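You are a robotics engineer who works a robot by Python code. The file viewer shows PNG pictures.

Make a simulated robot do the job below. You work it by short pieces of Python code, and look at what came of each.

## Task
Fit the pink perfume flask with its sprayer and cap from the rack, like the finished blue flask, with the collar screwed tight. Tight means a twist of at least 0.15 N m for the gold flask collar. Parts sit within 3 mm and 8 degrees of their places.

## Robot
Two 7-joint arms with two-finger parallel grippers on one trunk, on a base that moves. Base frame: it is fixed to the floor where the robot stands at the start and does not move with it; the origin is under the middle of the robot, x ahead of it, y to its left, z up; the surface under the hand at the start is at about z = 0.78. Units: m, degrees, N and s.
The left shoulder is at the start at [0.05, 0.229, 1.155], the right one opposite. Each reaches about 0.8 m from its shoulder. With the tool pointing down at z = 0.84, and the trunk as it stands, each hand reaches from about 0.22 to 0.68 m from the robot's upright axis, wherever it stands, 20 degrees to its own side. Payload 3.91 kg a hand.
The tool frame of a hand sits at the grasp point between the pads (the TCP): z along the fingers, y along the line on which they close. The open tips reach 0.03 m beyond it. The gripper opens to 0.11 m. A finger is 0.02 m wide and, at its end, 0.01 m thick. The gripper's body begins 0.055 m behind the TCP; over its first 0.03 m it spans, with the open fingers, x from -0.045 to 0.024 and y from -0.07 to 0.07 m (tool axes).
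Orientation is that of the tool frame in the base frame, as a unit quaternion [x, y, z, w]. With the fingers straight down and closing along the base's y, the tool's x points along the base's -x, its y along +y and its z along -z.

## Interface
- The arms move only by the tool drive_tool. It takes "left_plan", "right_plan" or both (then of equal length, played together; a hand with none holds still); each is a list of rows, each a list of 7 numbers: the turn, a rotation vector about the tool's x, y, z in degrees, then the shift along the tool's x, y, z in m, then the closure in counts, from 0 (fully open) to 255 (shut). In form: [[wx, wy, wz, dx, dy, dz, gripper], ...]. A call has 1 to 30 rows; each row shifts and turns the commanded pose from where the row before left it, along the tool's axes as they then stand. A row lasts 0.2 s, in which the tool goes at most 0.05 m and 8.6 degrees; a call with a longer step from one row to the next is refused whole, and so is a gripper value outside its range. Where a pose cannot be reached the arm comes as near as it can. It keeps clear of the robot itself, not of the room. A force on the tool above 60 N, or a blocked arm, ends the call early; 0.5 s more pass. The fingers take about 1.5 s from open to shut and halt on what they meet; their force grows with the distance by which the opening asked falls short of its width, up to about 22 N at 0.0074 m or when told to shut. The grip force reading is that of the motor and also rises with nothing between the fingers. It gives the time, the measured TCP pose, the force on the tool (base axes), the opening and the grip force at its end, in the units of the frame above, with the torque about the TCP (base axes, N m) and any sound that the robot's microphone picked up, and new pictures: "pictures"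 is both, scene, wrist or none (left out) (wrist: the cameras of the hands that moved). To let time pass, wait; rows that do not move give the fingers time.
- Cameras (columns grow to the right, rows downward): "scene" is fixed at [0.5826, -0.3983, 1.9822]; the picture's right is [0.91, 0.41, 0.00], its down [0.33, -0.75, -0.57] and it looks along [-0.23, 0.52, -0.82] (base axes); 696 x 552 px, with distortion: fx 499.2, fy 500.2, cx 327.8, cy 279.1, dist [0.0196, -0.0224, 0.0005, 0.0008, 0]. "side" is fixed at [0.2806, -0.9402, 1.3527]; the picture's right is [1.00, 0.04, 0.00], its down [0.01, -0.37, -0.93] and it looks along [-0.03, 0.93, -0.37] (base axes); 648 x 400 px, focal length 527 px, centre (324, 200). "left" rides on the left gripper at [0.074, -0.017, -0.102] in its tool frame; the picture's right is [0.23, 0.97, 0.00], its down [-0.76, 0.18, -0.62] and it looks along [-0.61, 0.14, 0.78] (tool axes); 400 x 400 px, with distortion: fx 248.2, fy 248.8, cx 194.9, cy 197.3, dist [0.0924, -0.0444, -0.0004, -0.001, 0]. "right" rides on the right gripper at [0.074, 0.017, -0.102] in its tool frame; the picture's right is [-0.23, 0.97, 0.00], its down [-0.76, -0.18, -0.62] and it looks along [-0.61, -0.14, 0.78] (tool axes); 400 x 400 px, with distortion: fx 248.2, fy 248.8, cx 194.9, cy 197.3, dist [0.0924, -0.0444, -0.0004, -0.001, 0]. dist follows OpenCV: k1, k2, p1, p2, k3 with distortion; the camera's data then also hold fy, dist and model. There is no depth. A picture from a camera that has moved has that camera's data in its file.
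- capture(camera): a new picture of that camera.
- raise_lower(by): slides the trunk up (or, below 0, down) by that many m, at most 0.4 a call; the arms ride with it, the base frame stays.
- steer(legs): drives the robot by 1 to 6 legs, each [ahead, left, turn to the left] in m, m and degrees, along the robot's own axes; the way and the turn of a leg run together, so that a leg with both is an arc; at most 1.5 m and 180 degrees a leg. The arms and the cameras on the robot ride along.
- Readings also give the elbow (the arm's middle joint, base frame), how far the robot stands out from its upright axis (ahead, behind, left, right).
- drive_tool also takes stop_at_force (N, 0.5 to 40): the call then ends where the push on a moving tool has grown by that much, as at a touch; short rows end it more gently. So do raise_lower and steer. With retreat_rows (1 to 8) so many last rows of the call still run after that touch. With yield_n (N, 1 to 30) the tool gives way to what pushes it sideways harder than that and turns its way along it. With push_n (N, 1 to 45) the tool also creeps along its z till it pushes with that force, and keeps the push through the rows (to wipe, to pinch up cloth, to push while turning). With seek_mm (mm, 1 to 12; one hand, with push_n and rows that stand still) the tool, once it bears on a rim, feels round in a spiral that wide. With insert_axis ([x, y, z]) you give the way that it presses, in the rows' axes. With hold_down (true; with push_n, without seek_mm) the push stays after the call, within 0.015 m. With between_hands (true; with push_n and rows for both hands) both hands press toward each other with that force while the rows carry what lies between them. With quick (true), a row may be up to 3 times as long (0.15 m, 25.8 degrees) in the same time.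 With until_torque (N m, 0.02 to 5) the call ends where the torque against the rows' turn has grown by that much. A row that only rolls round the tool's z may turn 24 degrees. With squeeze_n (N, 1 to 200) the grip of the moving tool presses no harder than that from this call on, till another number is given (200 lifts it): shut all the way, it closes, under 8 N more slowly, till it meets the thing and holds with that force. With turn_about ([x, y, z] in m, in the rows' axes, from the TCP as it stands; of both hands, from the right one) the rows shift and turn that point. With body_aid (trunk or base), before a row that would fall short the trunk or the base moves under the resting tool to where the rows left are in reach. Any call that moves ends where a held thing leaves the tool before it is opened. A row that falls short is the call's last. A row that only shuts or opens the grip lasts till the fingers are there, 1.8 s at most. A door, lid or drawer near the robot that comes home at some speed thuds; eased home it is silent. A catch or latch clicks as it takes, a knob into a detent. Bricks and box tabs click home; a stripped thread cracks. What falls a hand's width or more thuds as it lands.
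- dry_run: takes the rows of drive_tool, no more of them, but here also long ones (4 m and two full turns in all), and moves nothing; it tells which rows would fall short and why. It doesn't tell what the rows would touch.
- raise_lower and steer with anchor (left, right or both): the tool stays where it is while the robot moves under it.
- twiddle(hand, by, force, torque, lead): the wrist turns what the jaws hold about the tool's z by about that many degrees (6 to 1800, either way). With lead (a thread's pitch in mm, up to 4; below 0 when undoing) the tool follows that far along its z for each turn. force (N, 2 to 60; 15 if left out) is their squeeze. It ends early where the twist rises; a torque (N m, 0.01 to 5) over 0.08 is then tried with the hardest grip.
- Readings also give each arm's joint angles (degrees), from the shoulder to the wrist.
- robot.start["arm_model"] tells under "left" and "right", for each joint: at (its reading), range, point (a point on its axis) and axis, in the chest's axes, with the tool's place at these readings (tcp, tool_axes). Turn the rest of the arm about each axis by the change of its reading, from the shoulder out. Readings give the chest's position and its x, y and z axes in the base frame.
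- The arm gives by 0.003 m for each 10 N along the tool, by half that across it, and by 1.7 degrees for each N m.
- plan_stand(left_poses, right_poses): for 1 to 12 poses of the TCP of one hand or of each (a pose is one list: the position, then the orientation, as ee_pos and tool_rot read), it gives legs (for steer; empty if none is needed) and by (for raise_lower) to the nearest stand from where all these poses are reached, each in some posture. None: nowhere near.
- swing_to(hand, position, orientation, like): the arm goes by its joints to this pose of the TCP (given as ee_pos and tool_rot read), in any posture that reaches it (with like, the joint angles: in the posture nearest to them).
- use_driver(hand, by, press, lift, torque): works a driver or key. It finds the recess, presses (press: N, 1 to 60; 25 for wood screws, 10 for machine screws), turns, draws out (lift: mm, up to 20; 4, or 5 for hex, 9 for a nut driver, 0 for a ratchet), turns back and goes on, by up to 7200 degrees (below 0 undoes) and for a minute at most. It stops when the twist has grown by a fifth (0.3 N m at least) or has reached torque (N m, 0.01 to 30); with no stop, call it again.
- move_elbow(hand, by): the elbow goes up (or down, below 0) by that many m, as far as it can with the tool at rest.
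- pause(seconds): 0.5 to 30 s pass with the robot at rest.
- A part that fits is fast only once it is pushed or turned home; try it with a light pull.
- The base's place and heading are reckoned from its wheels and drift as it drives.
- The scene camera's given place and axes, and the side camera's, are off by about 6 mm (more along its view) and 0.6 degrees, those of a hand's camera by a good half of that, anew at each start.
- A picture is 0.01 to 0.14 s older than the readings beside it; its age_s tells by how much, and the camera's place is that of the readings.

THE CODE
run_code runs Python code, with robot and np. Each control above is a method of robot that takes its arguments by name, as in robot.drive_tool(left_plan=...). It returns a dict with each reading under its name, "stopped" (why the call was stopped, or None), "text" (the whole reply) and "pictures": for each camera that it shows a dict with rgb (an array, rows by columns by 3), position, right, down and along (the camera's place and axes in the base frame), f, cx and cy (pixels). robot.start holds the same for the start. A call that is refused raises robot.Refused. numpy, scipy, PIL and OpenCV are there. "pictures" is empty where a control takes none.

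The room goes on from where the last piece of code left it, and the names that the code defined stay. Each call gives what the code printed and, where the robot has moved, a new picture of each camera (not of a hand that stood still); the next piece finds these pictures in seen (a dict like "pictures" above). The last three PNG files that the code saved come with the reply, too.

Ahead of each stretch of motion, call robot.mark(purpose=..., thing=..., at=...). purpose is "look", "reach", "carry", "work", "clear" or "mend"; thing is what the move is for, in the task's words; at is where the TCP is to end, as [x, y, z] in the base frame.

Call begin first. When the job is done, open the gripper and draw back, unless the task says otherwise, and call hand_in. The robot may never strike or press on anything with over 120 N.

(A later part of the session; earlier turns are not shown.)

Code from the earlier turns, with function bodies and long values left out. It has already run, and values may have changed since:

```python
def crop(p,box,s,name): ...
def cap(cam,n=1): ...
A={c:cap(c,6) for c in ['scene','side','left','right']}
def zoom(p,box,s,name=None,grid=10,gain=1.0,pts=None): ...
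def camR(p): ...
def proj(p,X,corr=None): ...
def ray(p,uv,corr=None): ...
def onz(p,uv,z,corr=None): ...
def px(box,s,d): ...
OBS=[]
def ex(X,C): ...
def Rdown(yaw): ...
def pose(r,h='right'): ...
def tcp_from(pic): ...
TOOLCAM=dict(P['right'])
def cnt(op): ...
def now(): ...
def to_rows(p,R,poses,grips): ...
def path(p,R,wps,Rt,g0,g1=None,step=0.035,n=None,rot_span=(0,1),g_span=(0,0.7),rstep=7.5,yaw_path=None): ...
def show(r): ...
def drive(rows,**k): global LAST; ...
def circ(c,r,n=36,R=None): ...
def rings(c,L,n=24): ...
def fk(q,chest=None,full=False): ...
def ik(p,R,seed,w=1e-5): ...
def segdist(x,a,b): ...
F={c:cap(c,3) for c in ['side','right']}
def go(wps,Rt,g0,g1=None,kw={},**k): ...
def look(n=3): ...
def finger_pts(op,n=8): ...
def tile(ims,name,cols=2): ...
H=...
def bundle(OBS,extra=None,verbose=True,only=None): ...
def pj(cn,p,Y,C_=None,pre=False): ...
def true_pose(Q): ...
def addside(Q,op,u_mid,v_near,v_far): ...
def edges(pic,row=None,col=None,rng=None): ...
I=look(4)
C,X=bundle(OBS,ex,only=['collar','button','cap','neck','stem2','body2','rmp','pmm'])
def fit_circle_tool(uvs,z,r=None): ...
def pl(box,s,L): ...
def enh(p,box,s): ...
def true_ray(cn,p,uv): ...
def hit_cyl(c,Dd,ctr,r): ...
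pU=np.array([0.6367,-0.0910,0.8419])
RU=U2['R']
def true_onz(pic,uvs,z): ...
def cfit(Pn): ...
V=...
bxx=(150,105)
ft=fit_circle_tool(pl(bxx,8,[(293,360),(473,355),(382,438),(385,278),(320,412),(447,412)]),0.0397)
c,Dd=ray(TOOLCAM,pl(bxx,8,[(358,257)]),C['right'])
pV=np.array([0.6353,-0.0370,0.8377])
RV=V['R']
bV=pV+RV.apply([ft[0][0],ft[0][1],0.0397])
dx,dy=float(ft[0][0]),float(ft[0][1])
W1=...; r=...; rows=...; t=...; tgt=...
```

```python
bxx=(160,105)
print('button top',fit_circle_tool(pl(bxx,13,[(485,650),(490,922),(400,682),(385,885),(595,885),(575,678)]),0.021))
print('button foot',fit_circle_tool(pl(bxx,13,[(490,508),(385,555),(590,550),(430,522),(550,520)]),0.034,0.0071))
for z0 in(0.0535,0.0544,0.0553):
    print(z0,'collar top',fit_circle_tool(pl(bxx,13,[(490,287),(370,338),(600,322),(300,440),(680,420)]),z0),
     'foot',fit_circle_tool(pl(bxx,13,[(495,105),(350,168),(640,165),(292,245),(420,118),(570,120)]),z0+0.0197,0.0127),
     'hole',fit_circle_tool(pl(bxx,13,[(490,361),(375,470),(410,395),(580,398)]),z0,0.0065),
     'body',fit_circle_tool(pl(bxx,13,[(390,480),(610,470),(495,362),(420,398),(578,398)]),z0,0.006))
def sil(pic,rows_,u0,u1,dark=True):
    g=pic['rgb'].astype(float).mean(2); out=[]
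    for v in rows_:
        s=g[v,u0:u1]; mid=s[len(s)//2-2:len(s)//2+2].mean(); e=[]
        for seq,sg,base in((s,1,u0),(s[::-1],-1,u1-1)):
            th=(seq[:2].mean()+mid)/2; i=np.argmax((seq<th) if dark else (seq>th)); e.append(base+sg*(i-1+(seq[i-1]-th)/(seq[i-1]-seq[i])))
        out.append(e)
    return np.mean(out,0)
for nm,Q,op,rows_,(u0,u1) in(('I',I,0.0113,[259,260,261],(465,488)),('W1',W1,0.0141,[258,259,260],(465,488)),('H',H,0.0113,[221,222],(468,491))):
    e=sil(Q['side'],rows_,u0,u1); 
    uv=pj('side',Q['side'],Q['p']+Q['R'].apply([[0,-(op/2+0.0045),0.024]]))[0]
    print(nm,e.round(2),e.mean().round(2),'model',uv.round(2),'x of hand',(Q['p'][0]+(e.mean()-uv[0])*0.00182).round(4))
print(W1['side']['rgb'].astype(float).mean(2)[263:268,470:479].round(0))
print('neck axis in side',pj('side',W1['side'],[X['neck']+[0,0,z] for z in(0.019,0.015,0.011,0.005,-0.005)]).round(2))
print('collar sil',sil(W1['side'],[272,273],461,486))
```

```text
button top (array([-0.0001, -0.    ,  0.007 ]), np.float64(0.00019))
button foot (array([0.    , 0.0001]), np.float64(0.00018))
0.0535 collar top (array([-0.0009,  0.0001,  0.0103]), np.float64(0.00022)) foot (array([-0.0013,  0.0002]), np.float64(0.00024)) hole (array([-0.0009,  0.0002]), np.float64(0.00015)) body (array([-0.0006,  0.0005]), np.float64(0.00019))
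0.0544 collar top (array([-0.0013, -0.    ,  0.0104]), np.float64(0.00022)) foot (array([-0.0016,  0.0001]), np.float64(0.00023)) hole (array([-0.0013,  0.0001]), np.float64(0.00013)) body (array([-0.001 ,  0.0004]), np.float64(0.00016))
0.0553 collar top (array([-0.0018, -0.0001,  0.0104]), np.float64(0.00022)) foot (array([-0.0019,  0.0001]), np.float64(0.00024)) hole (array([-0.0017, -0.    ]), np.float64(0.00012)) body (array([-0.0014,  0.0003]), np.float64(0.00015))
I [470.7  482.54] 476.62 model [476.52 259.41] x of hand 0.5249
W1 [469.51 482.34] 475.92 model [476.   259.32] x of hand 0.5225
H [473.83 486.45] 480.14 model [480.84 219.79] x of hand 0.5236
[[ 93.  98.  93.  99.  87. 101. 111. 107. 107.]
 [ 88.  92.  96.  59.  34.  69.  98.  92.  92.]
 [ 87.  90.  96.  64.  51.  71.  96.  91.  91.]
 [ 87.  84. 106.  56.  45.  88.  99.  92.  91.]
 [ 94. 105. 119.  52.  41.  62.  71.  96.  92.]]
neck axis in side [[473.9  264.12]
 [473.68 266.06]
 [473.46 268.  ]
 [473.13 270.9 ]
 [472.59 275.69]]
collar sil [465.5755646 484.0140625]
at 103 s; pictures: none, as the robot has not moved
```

```python
# the finished flask, for the heights to reach
OBS.append(('right',F['right'],{'bnoz':(309.2,199.4)},0.5)); OBS.append(('side',A['side'],{'bnoz':(589.9,258.0)},0.5))
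c1,d1=true_ray('right',F['right'],(309.2,199.4)); c2,d2=true_ray('side',A['side'],(589.9,258.0))
ts=np.linalg.lstsq(np.c_[d1,-d2],c2-c1,rcond=None)[0]; print('blue nozzle',c1+d1*ts[0],c2+d2*ts[1])
OBS=OBS[:-2]
robot.mark(purpose='work',thing='black spray button, pressed onto the pump stem',at=[0.524,-0.0803,0.917])
rows=[[0,0,0,-0.0012,0.0004,0.002,255],[0,0,0,0,0,0.002,255]]+[[0,0,0,0,0,0.001,255]]*10
r=drive(rows,stop_at_force=4)
W2=look(6)
zoom(W2['right'],(160,105,240,185),13,'a.png',grid=10,gain=1.6)
zoom(W2['side'],(455,245,495,290),20,'b.png',grid=5,gain=1.6)
```

```text
blue nozzle [ 0.74491034 -0.05006352  0.88908984] [ 0.74524689 -0.05008149  0.88939386]
t 105.2 stop stopped in row 11 (right hand): the force on the tool changed by as much as was asked; the commanded pose now lies on the row's line, as far along as the tool got pos [ 0.5251 -0.0808  0.9214] yaw 3.6 tilt(0.35,-0.10) F [0.5, 1.0, -0.1] T [-0.03, 0.02, 0.02] open 0.0141 gf 22.0
  joints [74.0, 44.1, -80.5, 115.2, -101.4, 93.2, -113.7] chest [0.1241, 0.0743, 1.1603]
  > right joints allow a turn about the tool's z of: [290.0, -60.0]
  > stopped in row 11 (right hand): the force on the tool changed by as much as was asked; the commanded pose now lies on the row's line, as far along as the tool got
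settled [ 0.5236 -0.0789  0.9224] yaw 3.61 tilt 0.33 -0.10
at 105 s; pictures: scene, right, side, a.png, b.png
```

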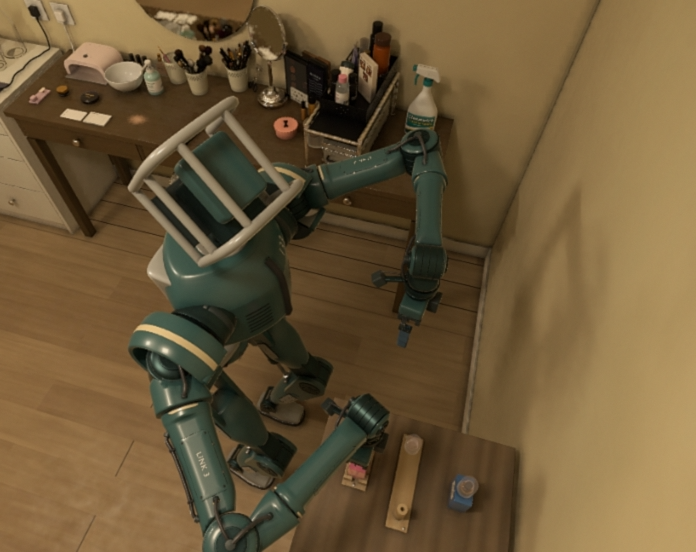

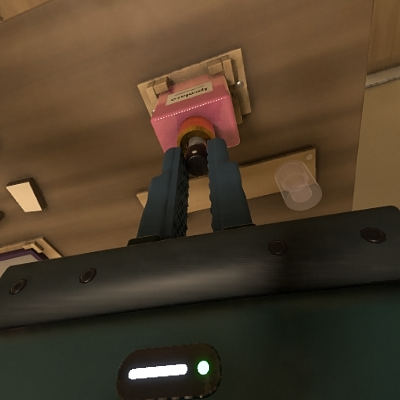

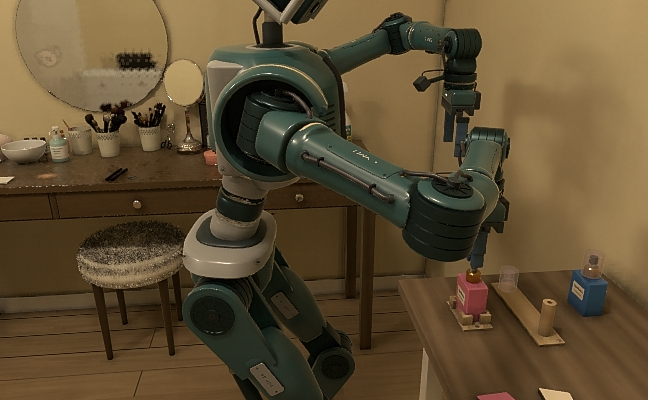

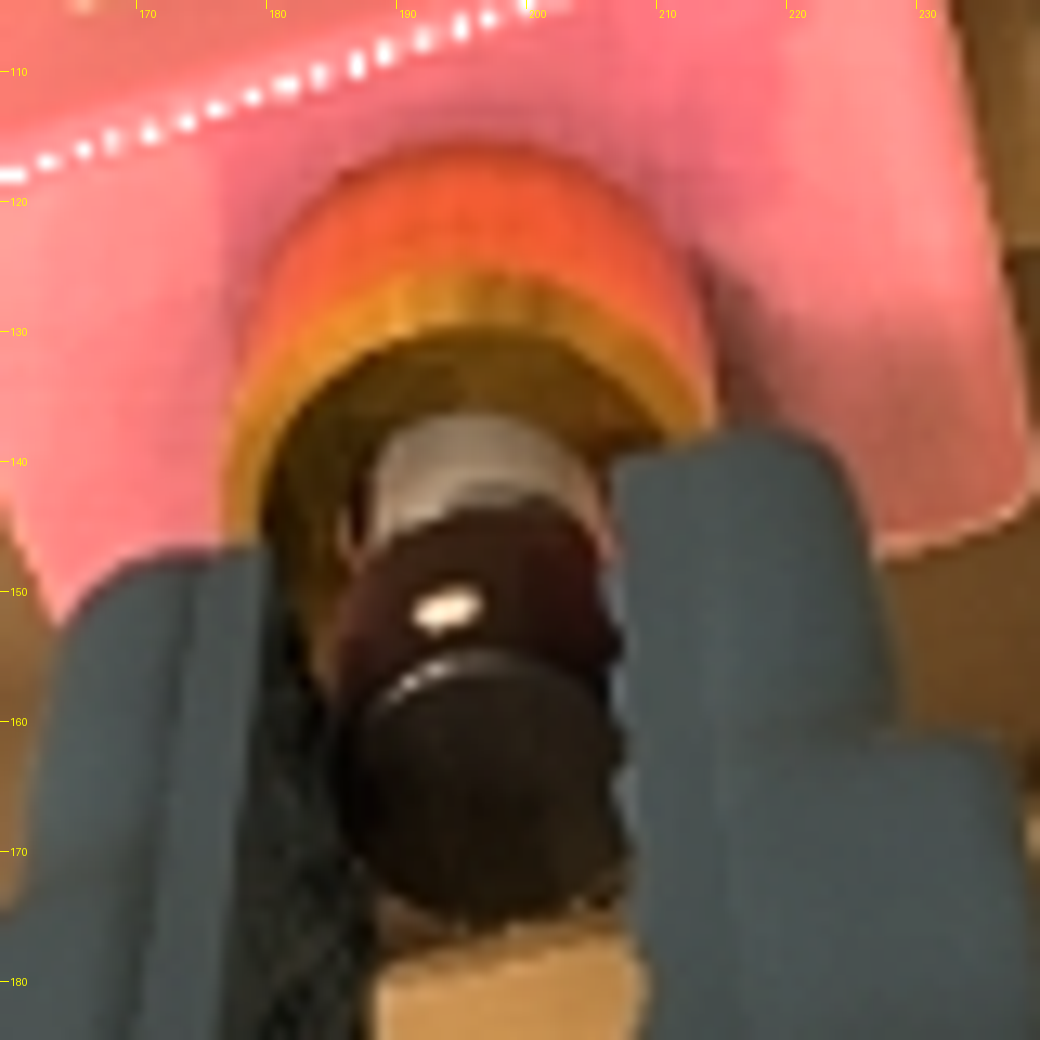

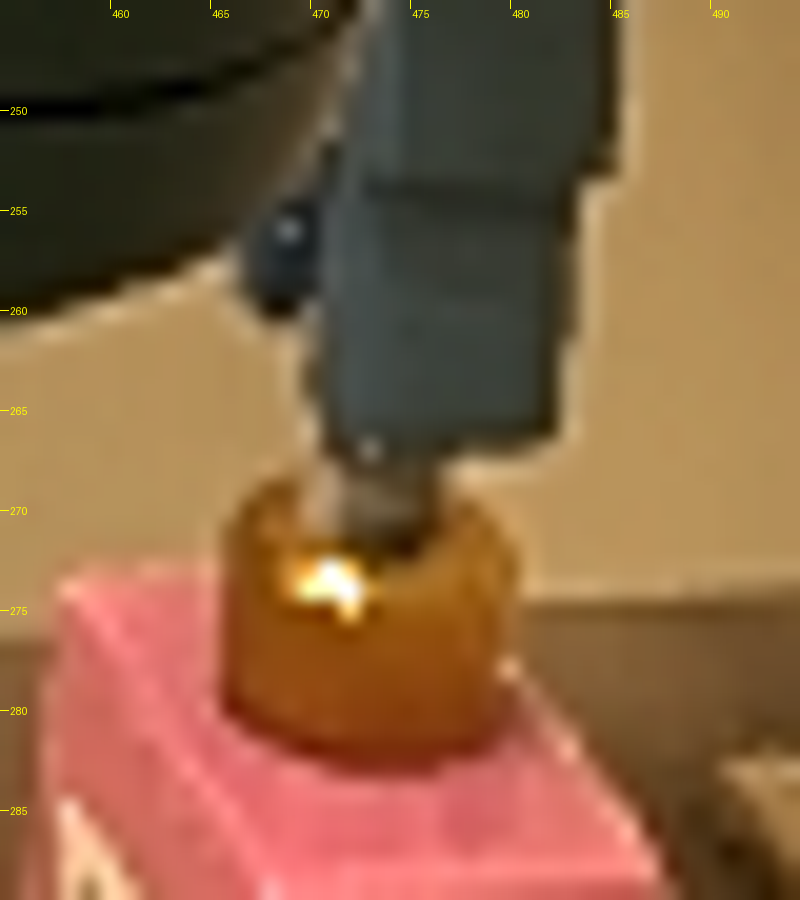

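```python
r=drive([[0,0,0,0,0,0,255]]*7,push_n=12); print(r.get('right_mean force'))
W3=look(6)
zoom(W3['right'],(160,105,240,185),13,'a.png',grid=10,gain=1.6)
zoom(W3['side'],(455,245,495,290),20,'b.png',grid=5,gain=1.6)
```

```text
t 106.8 stop None pos [ 0.5255 -0.0802  0.917 ] yaw 3.6 tilt(0.46,0.01) F [-2.3, 0.4, 13.2] T [-0.01, 0.06, -0.01] open 0.0141 gf 21.7
  joints [73.4, 44.2, -80.7, 115.0, -102.2, 92.6, -114.0] chest [0.1228, 0.0764, 1.1598]
  > right joints allow a turn about the tool's z of: [290.0, -60.0]
  > heard: snap
[-1.5, 0.63, 8.22]
settled [ 0.5247 -0.0779  0.9162] yaw 3.73 tilt 0.46 -0.04
at 107 s; pictures: scene, right, side, a.png, b.png
```

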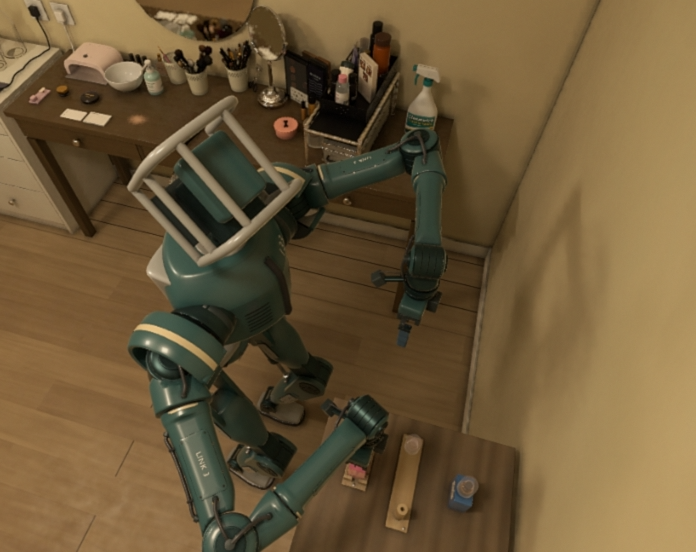

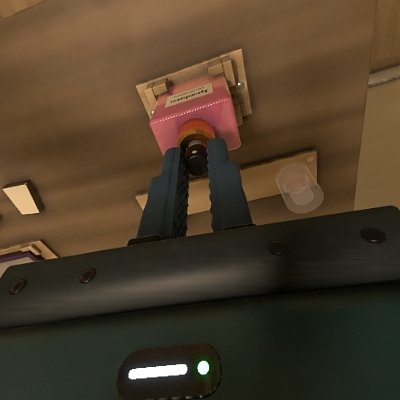

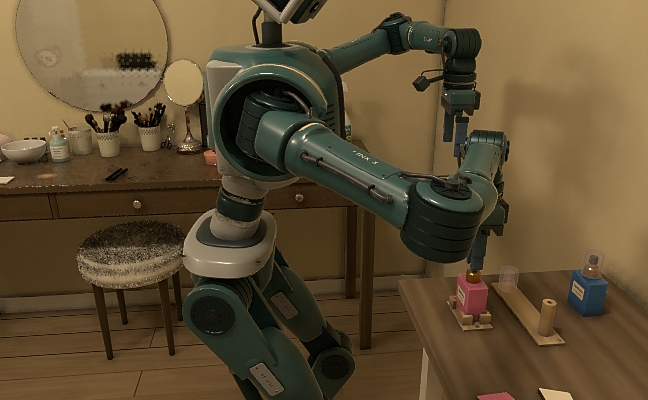

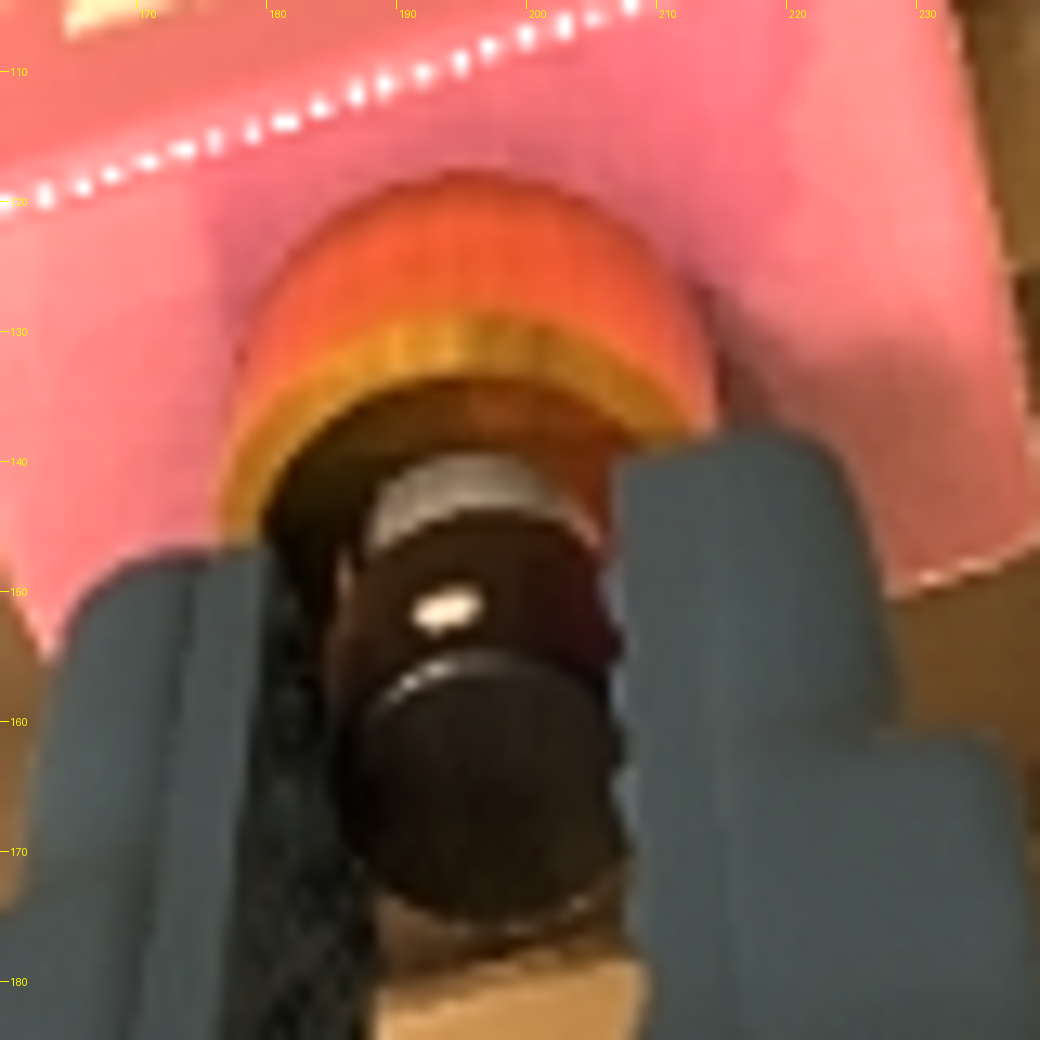

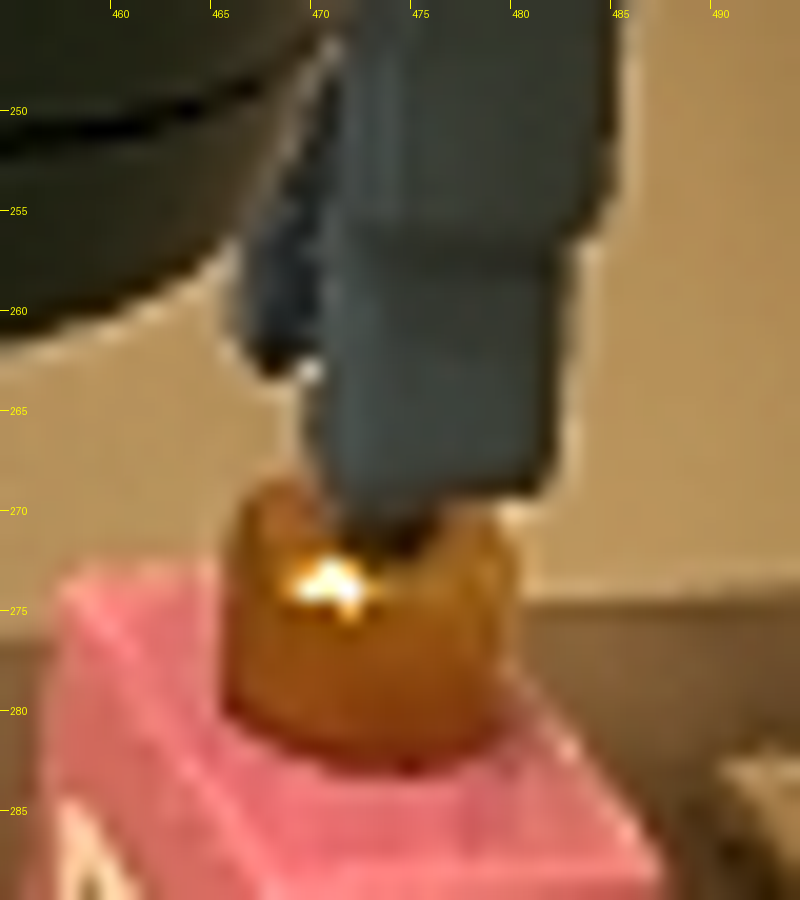

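```python
robot.mark(purpose='clear',thing='black spray button',at=[0.525,-0.080,0.945])
r=drive([[0,0,0,0,0,-0.003,cnt(0.02)],[0,0,0,0,0,-0.001,cnt(0.026)],[0,0,0,0,0,-0.011,cnt(0.034)],[0,0,0,0,0,-0.016,cnt(0.04)]])
Y0=look(4)
pe=(np.array(r['right_ee_pos'])+Y0['p'])/2; Re=Y0['R']
tgt=np.array([0.6224,0.0120,0.870])
robot.mark(purpose='reach',thing='clear cap',at=[0.6224,0.012,0.832])
rows=path(pe,Re,[[0.55,-0.056,0.95],[0.598,-0.011,0.93],[0.619,0.009,0.895],tgt],Rdown(4),cnt(0.04),cnt(0.046),step=0.03)
t=robot.dry_run(right_plan=rows)['text']; print(t,len(rows))
if 'every row' in t:
    r=drive(rows)
    Y1=look(6)
    zoom(Y1['right'],(135,75,265,195),8,'a.png',grid=10,gain=1.4)
    zoom(Y1['side'],(452,245,532,305),14,'b.png',grid=5,gain=1.5,pts=pj('side',Y1['side'],Y1['p']+Y1['R'].apply(finger_pts(0.046))))
    zoom(Y0['right'],(150,85,250,175),8,'c.png',grid=10,gain=1.4)
```

```text
t 108.1 stop None pos [ 0.5258 -0.0813  0.9422] yaw 3.8 tilt(0.00,-0.11) F [0.9, 0.4, -0.2] T [0.05, 0.01, -0.02] open 0.0406 gf 0.1
  joints [76.0, 44.2, -78.8, 115.5, -98.5, 95.6, -113.7] chest [0.1246, 0.0768, 1.1605]
  > right joints allow a turn about the tool's z of: [290.0, -60.0]
settled [ 0.5235 -0.0799  0.9424] yaw 3.72 tilt -0.04 -0.09
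every row is in reach 8
t 110.1 stop None pos [0.621  0.0126 0.8703] yaw 4.1 tilt(0.23,0.01) F [-0.3, 0.0, -0.7] T [0.01, 0.02, 0.03] open 0.0455 gf 0.1
  joints [73.4, 20.3, -84.1, 82.1, -105.6, 87.8, -122.9] chest [0.1246, 0.0768, 1.1605]
  > right joints allow a turn about the tool's z of: [310.0, -50.0]
settled [0.6208 0.0122 0.8707] yaw 4.30 tilt 0.17 0.05
at 110 s; pictures: scene, right, side, a.png, b.png, c.png
```

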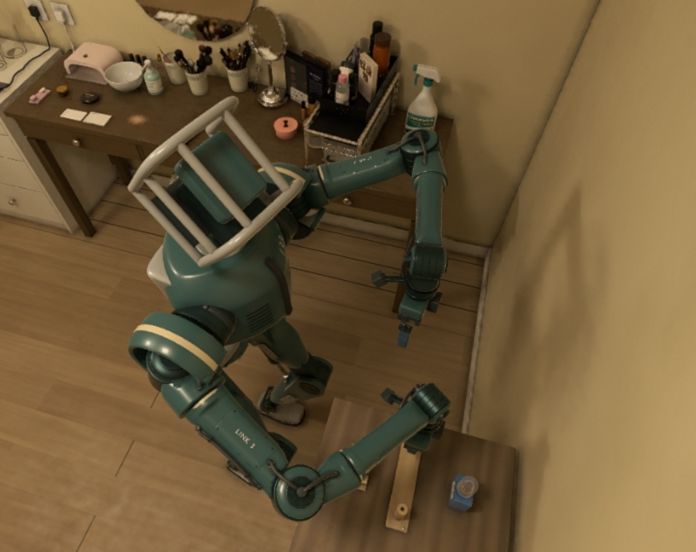

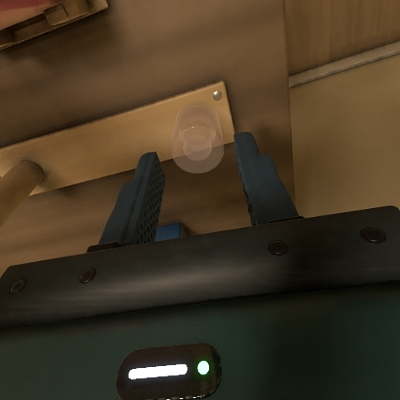

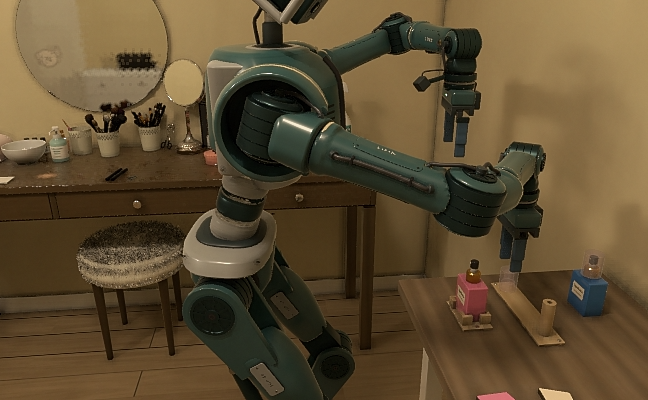

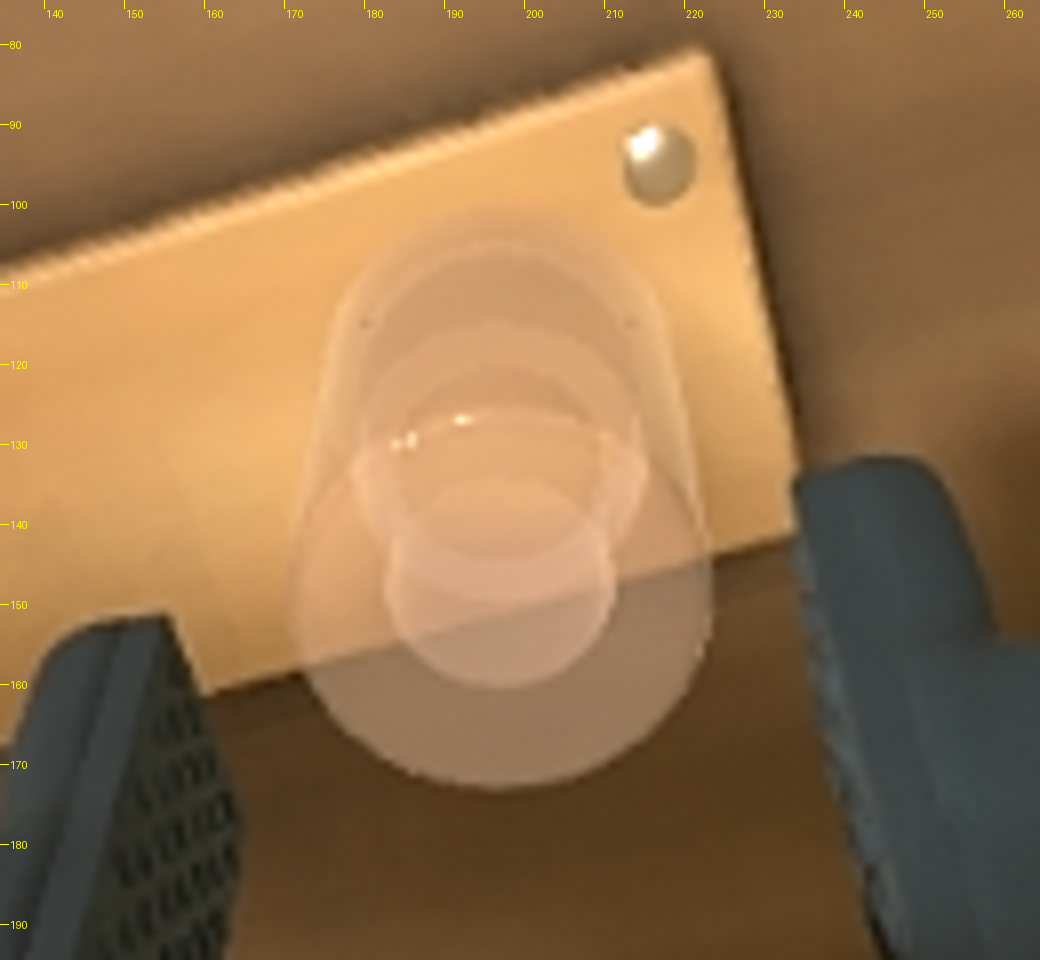

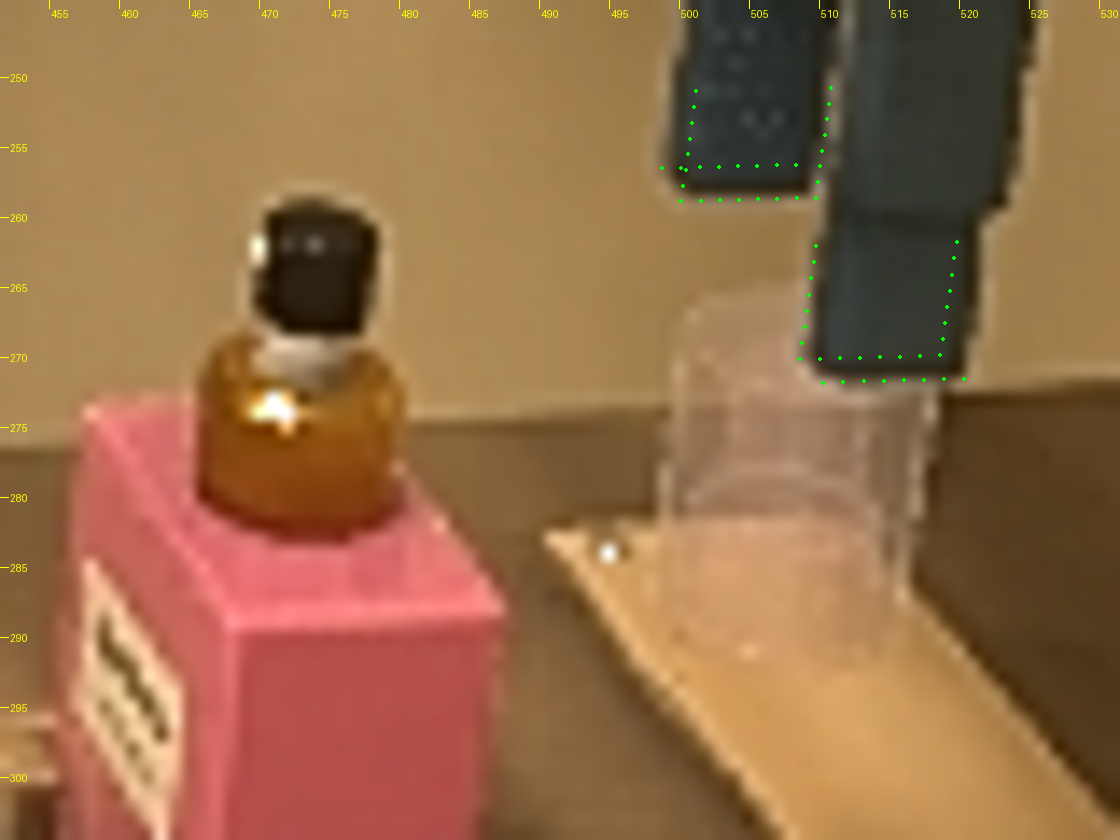

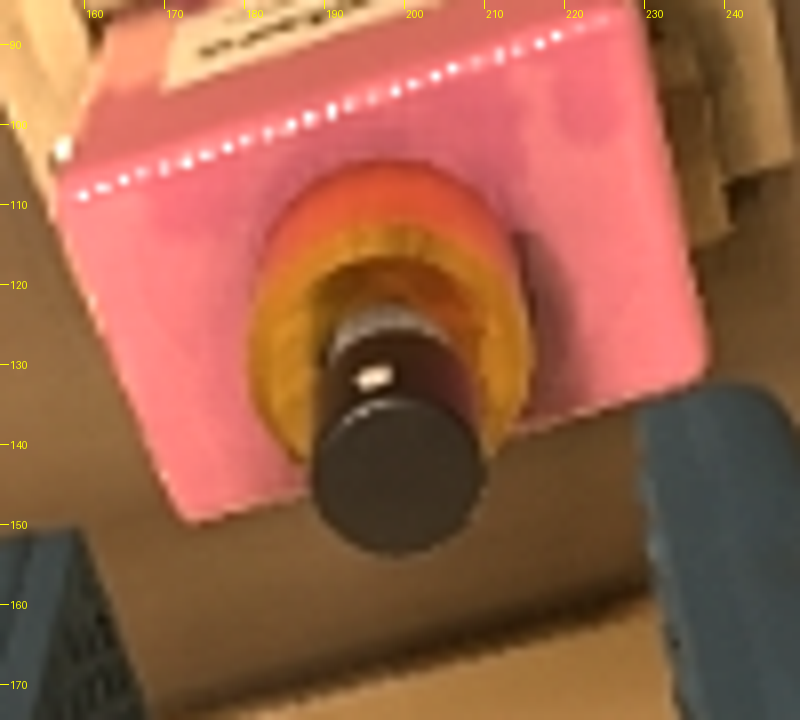

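```python
bxx=(135,75)
ft=fit_circle_tool(pl(bxx,8,[(291,600),(713,590),(500,790),(500,407),(360,742),(645,737),(390,440)]),0.041); print(ft)
print('foot',fit_circle_tool(pl(bxx,8,[(500,200),(400,232),(340,305),(600,230),(660,305)]),0.0855))
dx,dy=float(ft[0][0]),float(ft[0][1])
if abs(dx)<0.003 and abs(dy)<0.003:
    g=cnt(0.046)
    r=drive([[0,0,0,dx*0.7,dy*0.7,0.008,g],[0,0,0,dx*0.3,dy*0.3,0.013,g],[0,0,0,0,0,0.011,cnt(0.044)],[0,0,0,0,0,0.005,cnt(0.041)],[0,0,0,0,0,0,255]],squeeze_n=200)
    if 0.030<r['right_opening']<0.037:
        Y2=look(3)
        pe=(np.array(r['right_ee_pos'])+Y2['p'])/2; Re=Y2['R']
        hb=pe[2]-0.785; print('cap foot below TCP',hb)
        tgt=np.array([0.5245,-0.0803,0.897+0.007+hb])
        robot.mark(purpose='carry',thing='clear cap onto the pink flask',at=[0.5245,-0.0803,round(0.857+hb,4)])
        rows=path(pe,Re,[pe+[-0.001,-0.001,0.035],[0.606,-0.004,0.925],[0.566,-0.041,0.964],[0.534,-0.072,tgt[2]+0.009],tgt],Rdown(4),255,step=0.028)
        t=robot.dry_run(right_plan=rows)['text']; print(t,len(rows))
        if 'every row' in t:
            r=drive(rows)
            Z1=look(8)
            zoom(Z1['right'],(140,80,260,220),8,'a.png',grid=10,gain=1.5)
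            zoom(Z1['side'],(452,230,497,290),18,'b.png',grid=5,gain=1.6)
```

```text
(array([-0.0015, -0.0003,  0.0171]), np.float64(0.00015))
foot (array([-0.0003, -0.    ,  0.017 ]), np.float64(5e-05))
t 111.7 stop None pos [0.6242 0.0125 0.834 ] yaw 4.1 tilt(0.23,-0.11) F [0.3, 0.3, -0.4] T [-0.02, 0.02, 0.0] open 0.0342 gf 22.4
  joints [70.5, 19.1, -85.9, 78.6, -107.9, 84.0, -124.3] chest [0.1246, 0.0769, 1.1605]
  > right joints allow a turn about the tool's z of: [320.0, -50.0]
settled [0.623  0.0131 0.8341] yaw 4.26 tilt 0.20 -0.21
cap foot below TCP 0.04905615513200423
every row is in reach 11
t 114.4 stop None pos [ 0.5252 -0.0799  0.9516] yaw 3.8 tilt(-0.24,0.22) F [-0.4, 0.1, 0.1] T [0.03, 0.01, -0.01] open 0.0342 gf 22.3
  joints [77.2, 44.1, -78.3, 115.2, -96.9, 96.2, -113.7] chest [0.1247, 0.0769, 1.1605]
  > right joints allow a turn about the tool's z of: [290.0, -50.0]
settled [ 0.5266 -0.0796  0.9535] yaw 3.63 tilt -0.26 0.26
at 114 s; pictures: scene, right, side, a.png, b.png
```

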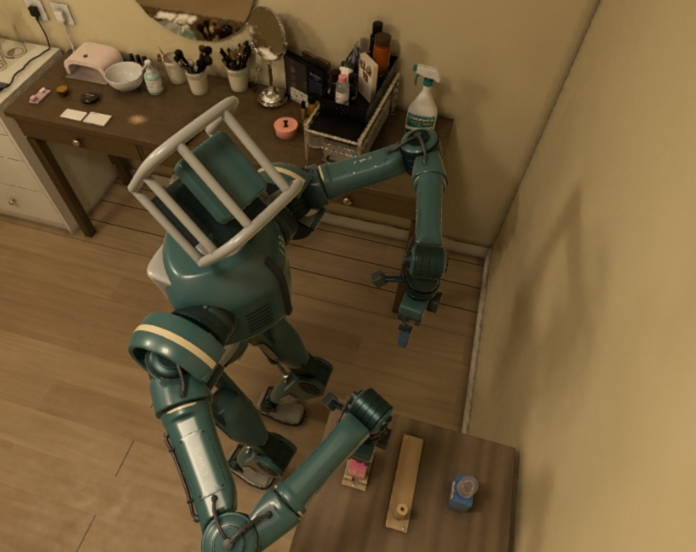

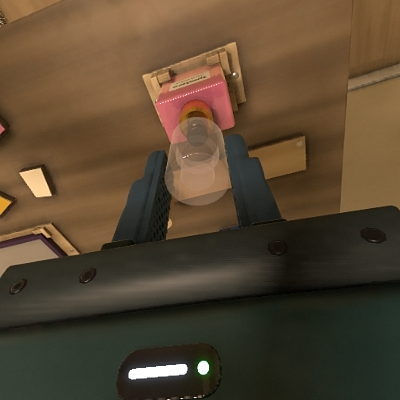

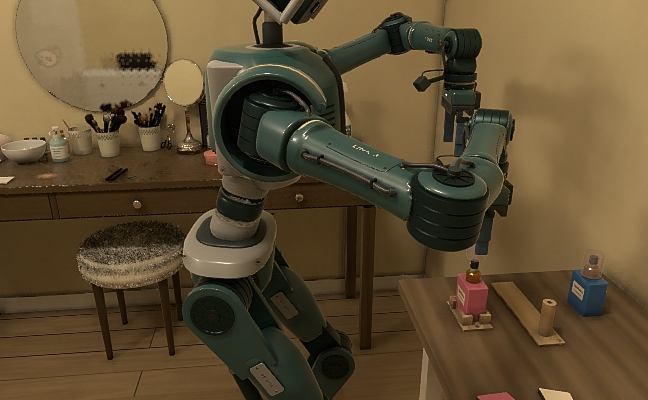

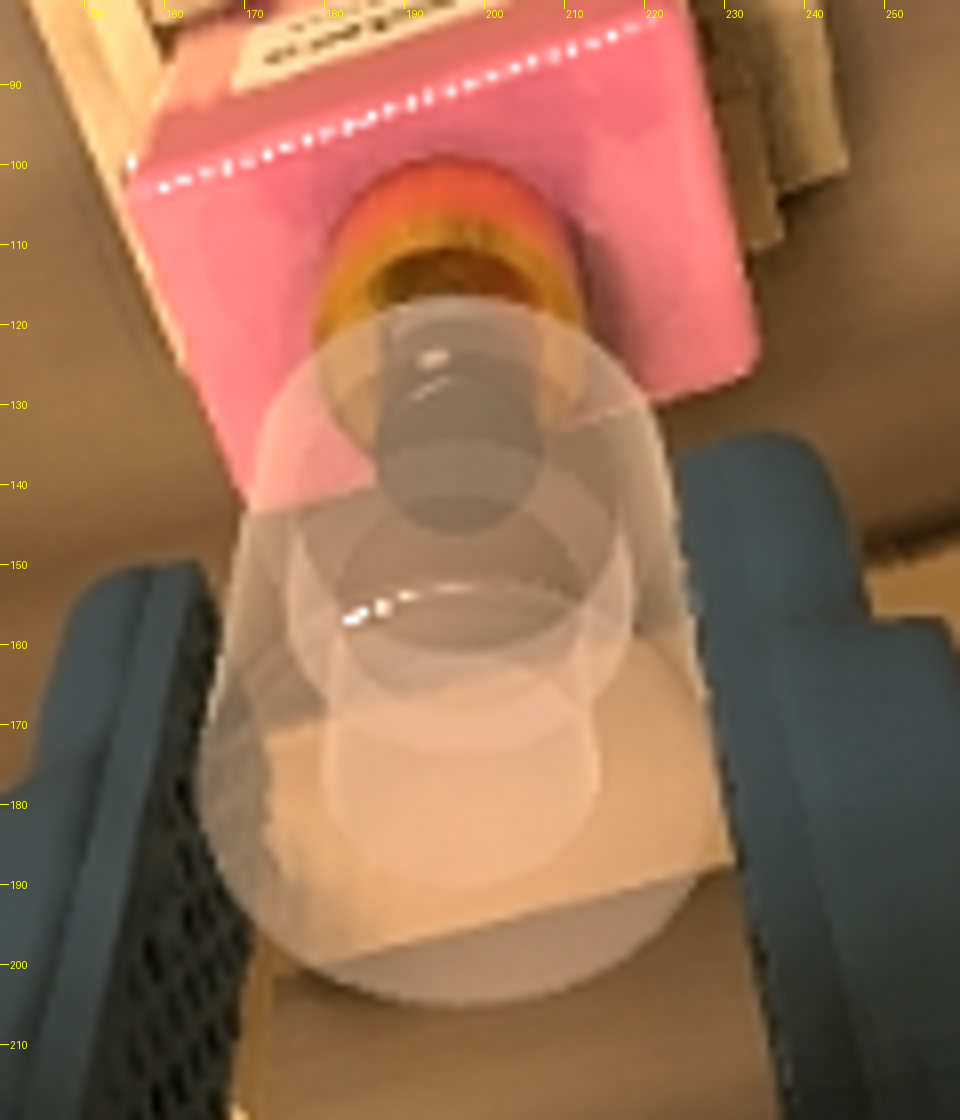

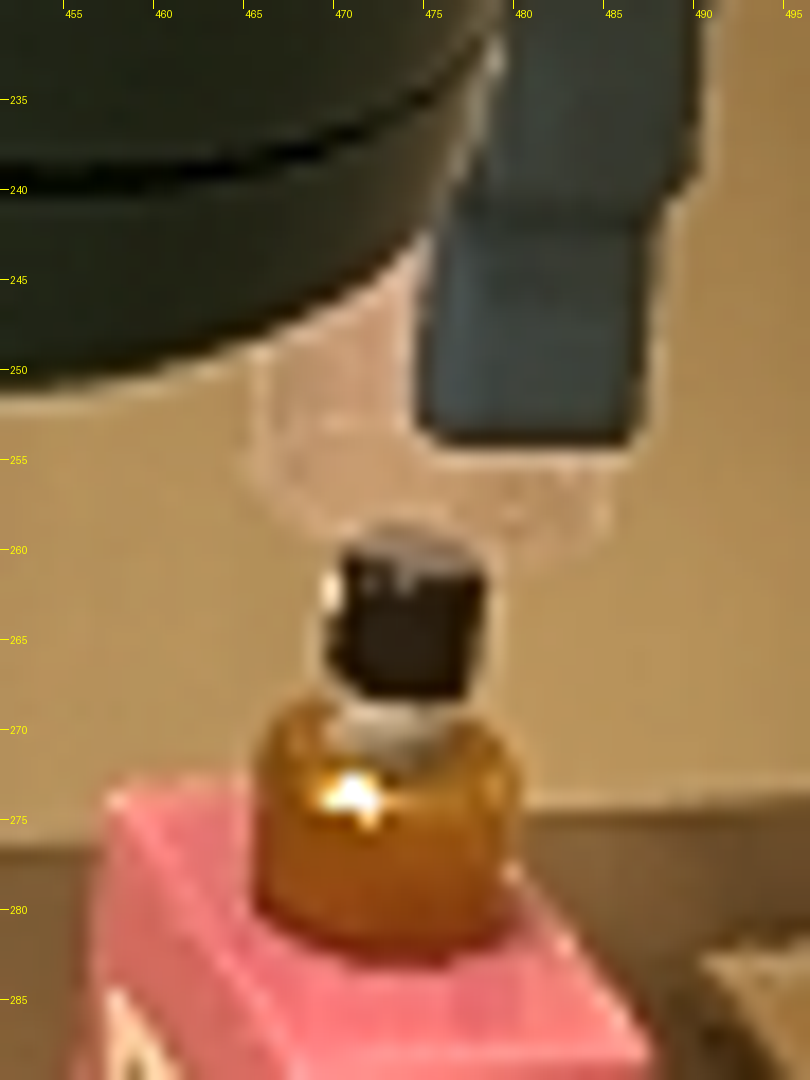

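```python
bxx=(140,80)
print('cap foot',fit_circle_tool(pl(bxx,8,[(455,295),(330,342),(262,440),(600,337),(660,420),(390,305),(530,305)]),0.049))
print('cap top',fit_circle_tool(pl(bxx,8,[(465,1006),(198,780),(310,965),(620,965),(450,587),(700,875)]),0.0035))
print('collar foot',fit_circle_tool(pl(bxx,8,[(445,157),(352,200),(326,250),(540,195),(395,170),(500,168)]),0.0963,0.0127))
print('button top',fit_circle_tool(pl(bxx,8,[(377,460),(546,455),(462,536),(458,376),(402,513),(522,512)]),0.0566))
pZ=np.array([0.5259,-0.0798,0.9526]); RZ=Z1['R']
print('readings',RZ.inv().apply(np.array([0.5241,-0.0804,0.876])-pZ).round(4))
e=sil(Z1['side'],[250,251,252],470,493); uv=pj('side',Z1['side'],pZ+RZ.apply([[0,-(0.0342/2+0.0045),0.024]]))[0]; print(e,uv,'x of hand',pZ[0]+(e.mean()-uv[0])*0.0018)
zoom(Z1['side'],(452,240,497,290),18,'b.png',grid=5,gain=1.6,pts=pj('side',Z1['side'],np.vstack([pZ+RZ.apply(circ([0.0005,0,0.049],0.0171,48)),rings([0.5241,-0.0804,0.876],[(0.0127,-0.002),(0.0127,-0.0197),(0.007,0.02)])])))
```

```text
cap foot (array([0.0006, 0.0005, 0.0175]), np.float64(0.00016))
cap top (array([0.0009, 0.    , 0.017 ]), np.float64(0.00039))
collar foot (array([ 0.0012, -0.0009]), np.float64(0.00015))
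button top (array([0.001 , 0.0003, 0.0073]), np.float64(2e-05))
readings [ 0.0015 -0.0009  0.0766]
[474.53910957 487.38865917] [480.62836638 250.42335369] x of hand 0.5265039323770835
at 114 s; pictures: b.png
```

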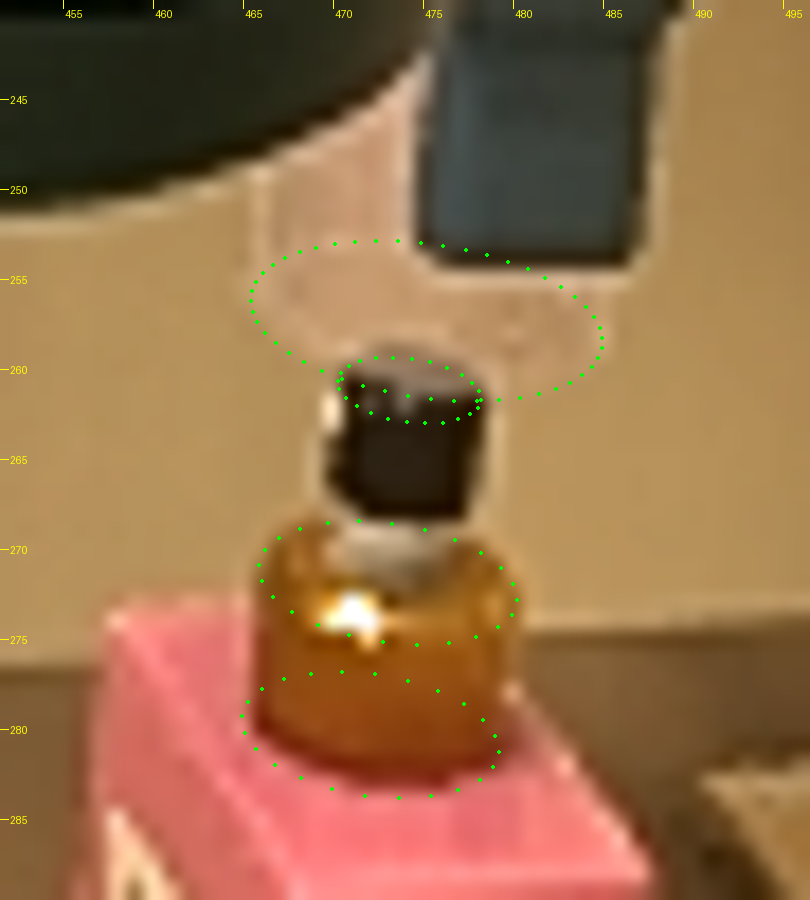

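```python
robot.mark(purpose='carry',thing='clear cap onto the pink flask',at=[0.525,-0.0806,0.906])
rows=[[0,0,0,0.0005,-0.0006,0.005,255],[0,0,0,0.0001,-0.0003,0.008,255],[0,0,0,0,0,0.008,255],[0,0,0,0,0,0.005,255]]+[[0,0,0,0,0,0.0025,255]]*9
r=drive(rows,stop_at_force=4)
Z2=look(6)
zoom(Z2['right'],(140,90,260,220),8,'a.png',grid=10,gain=1.5)
zoom(Z2['side'],(452,240,497,295),18,'b.png',grid=5,gain=1.6)
```

```text
t 117.9 stop stopped in row 13 (right hand): the force on the tool changed by as much as was asked; the commanded pose now lies on the row's line, as far along as the tool got pos [ 0.5254 -0.0816  0.9076] yaw 3.6 tilt(0.21,0.47) F [1.3, 1.0, 1.2] T [0.03, -0.05, -0.01] open 0.0342 gf 22.1
  joints [72.5, 44.7, -81.2, 114.9, -102.8, 91.3, -114.5] chest [0.1246, 0.077, 1.1605]
  > right joints allow a turn about the tool's z of: [290.0, -60.0]
  > stopped in row 13 (right hand): the force on the tool changed by as much as was asked; the commanded pose now lies on the row's line, as far along as the tool got
settled [ 0.5245 -0.0815  0.9068] yaw 3.69 tilt 0.09 0.40
at 118 s; pictures: scene, right, side, a.png, b.png
```

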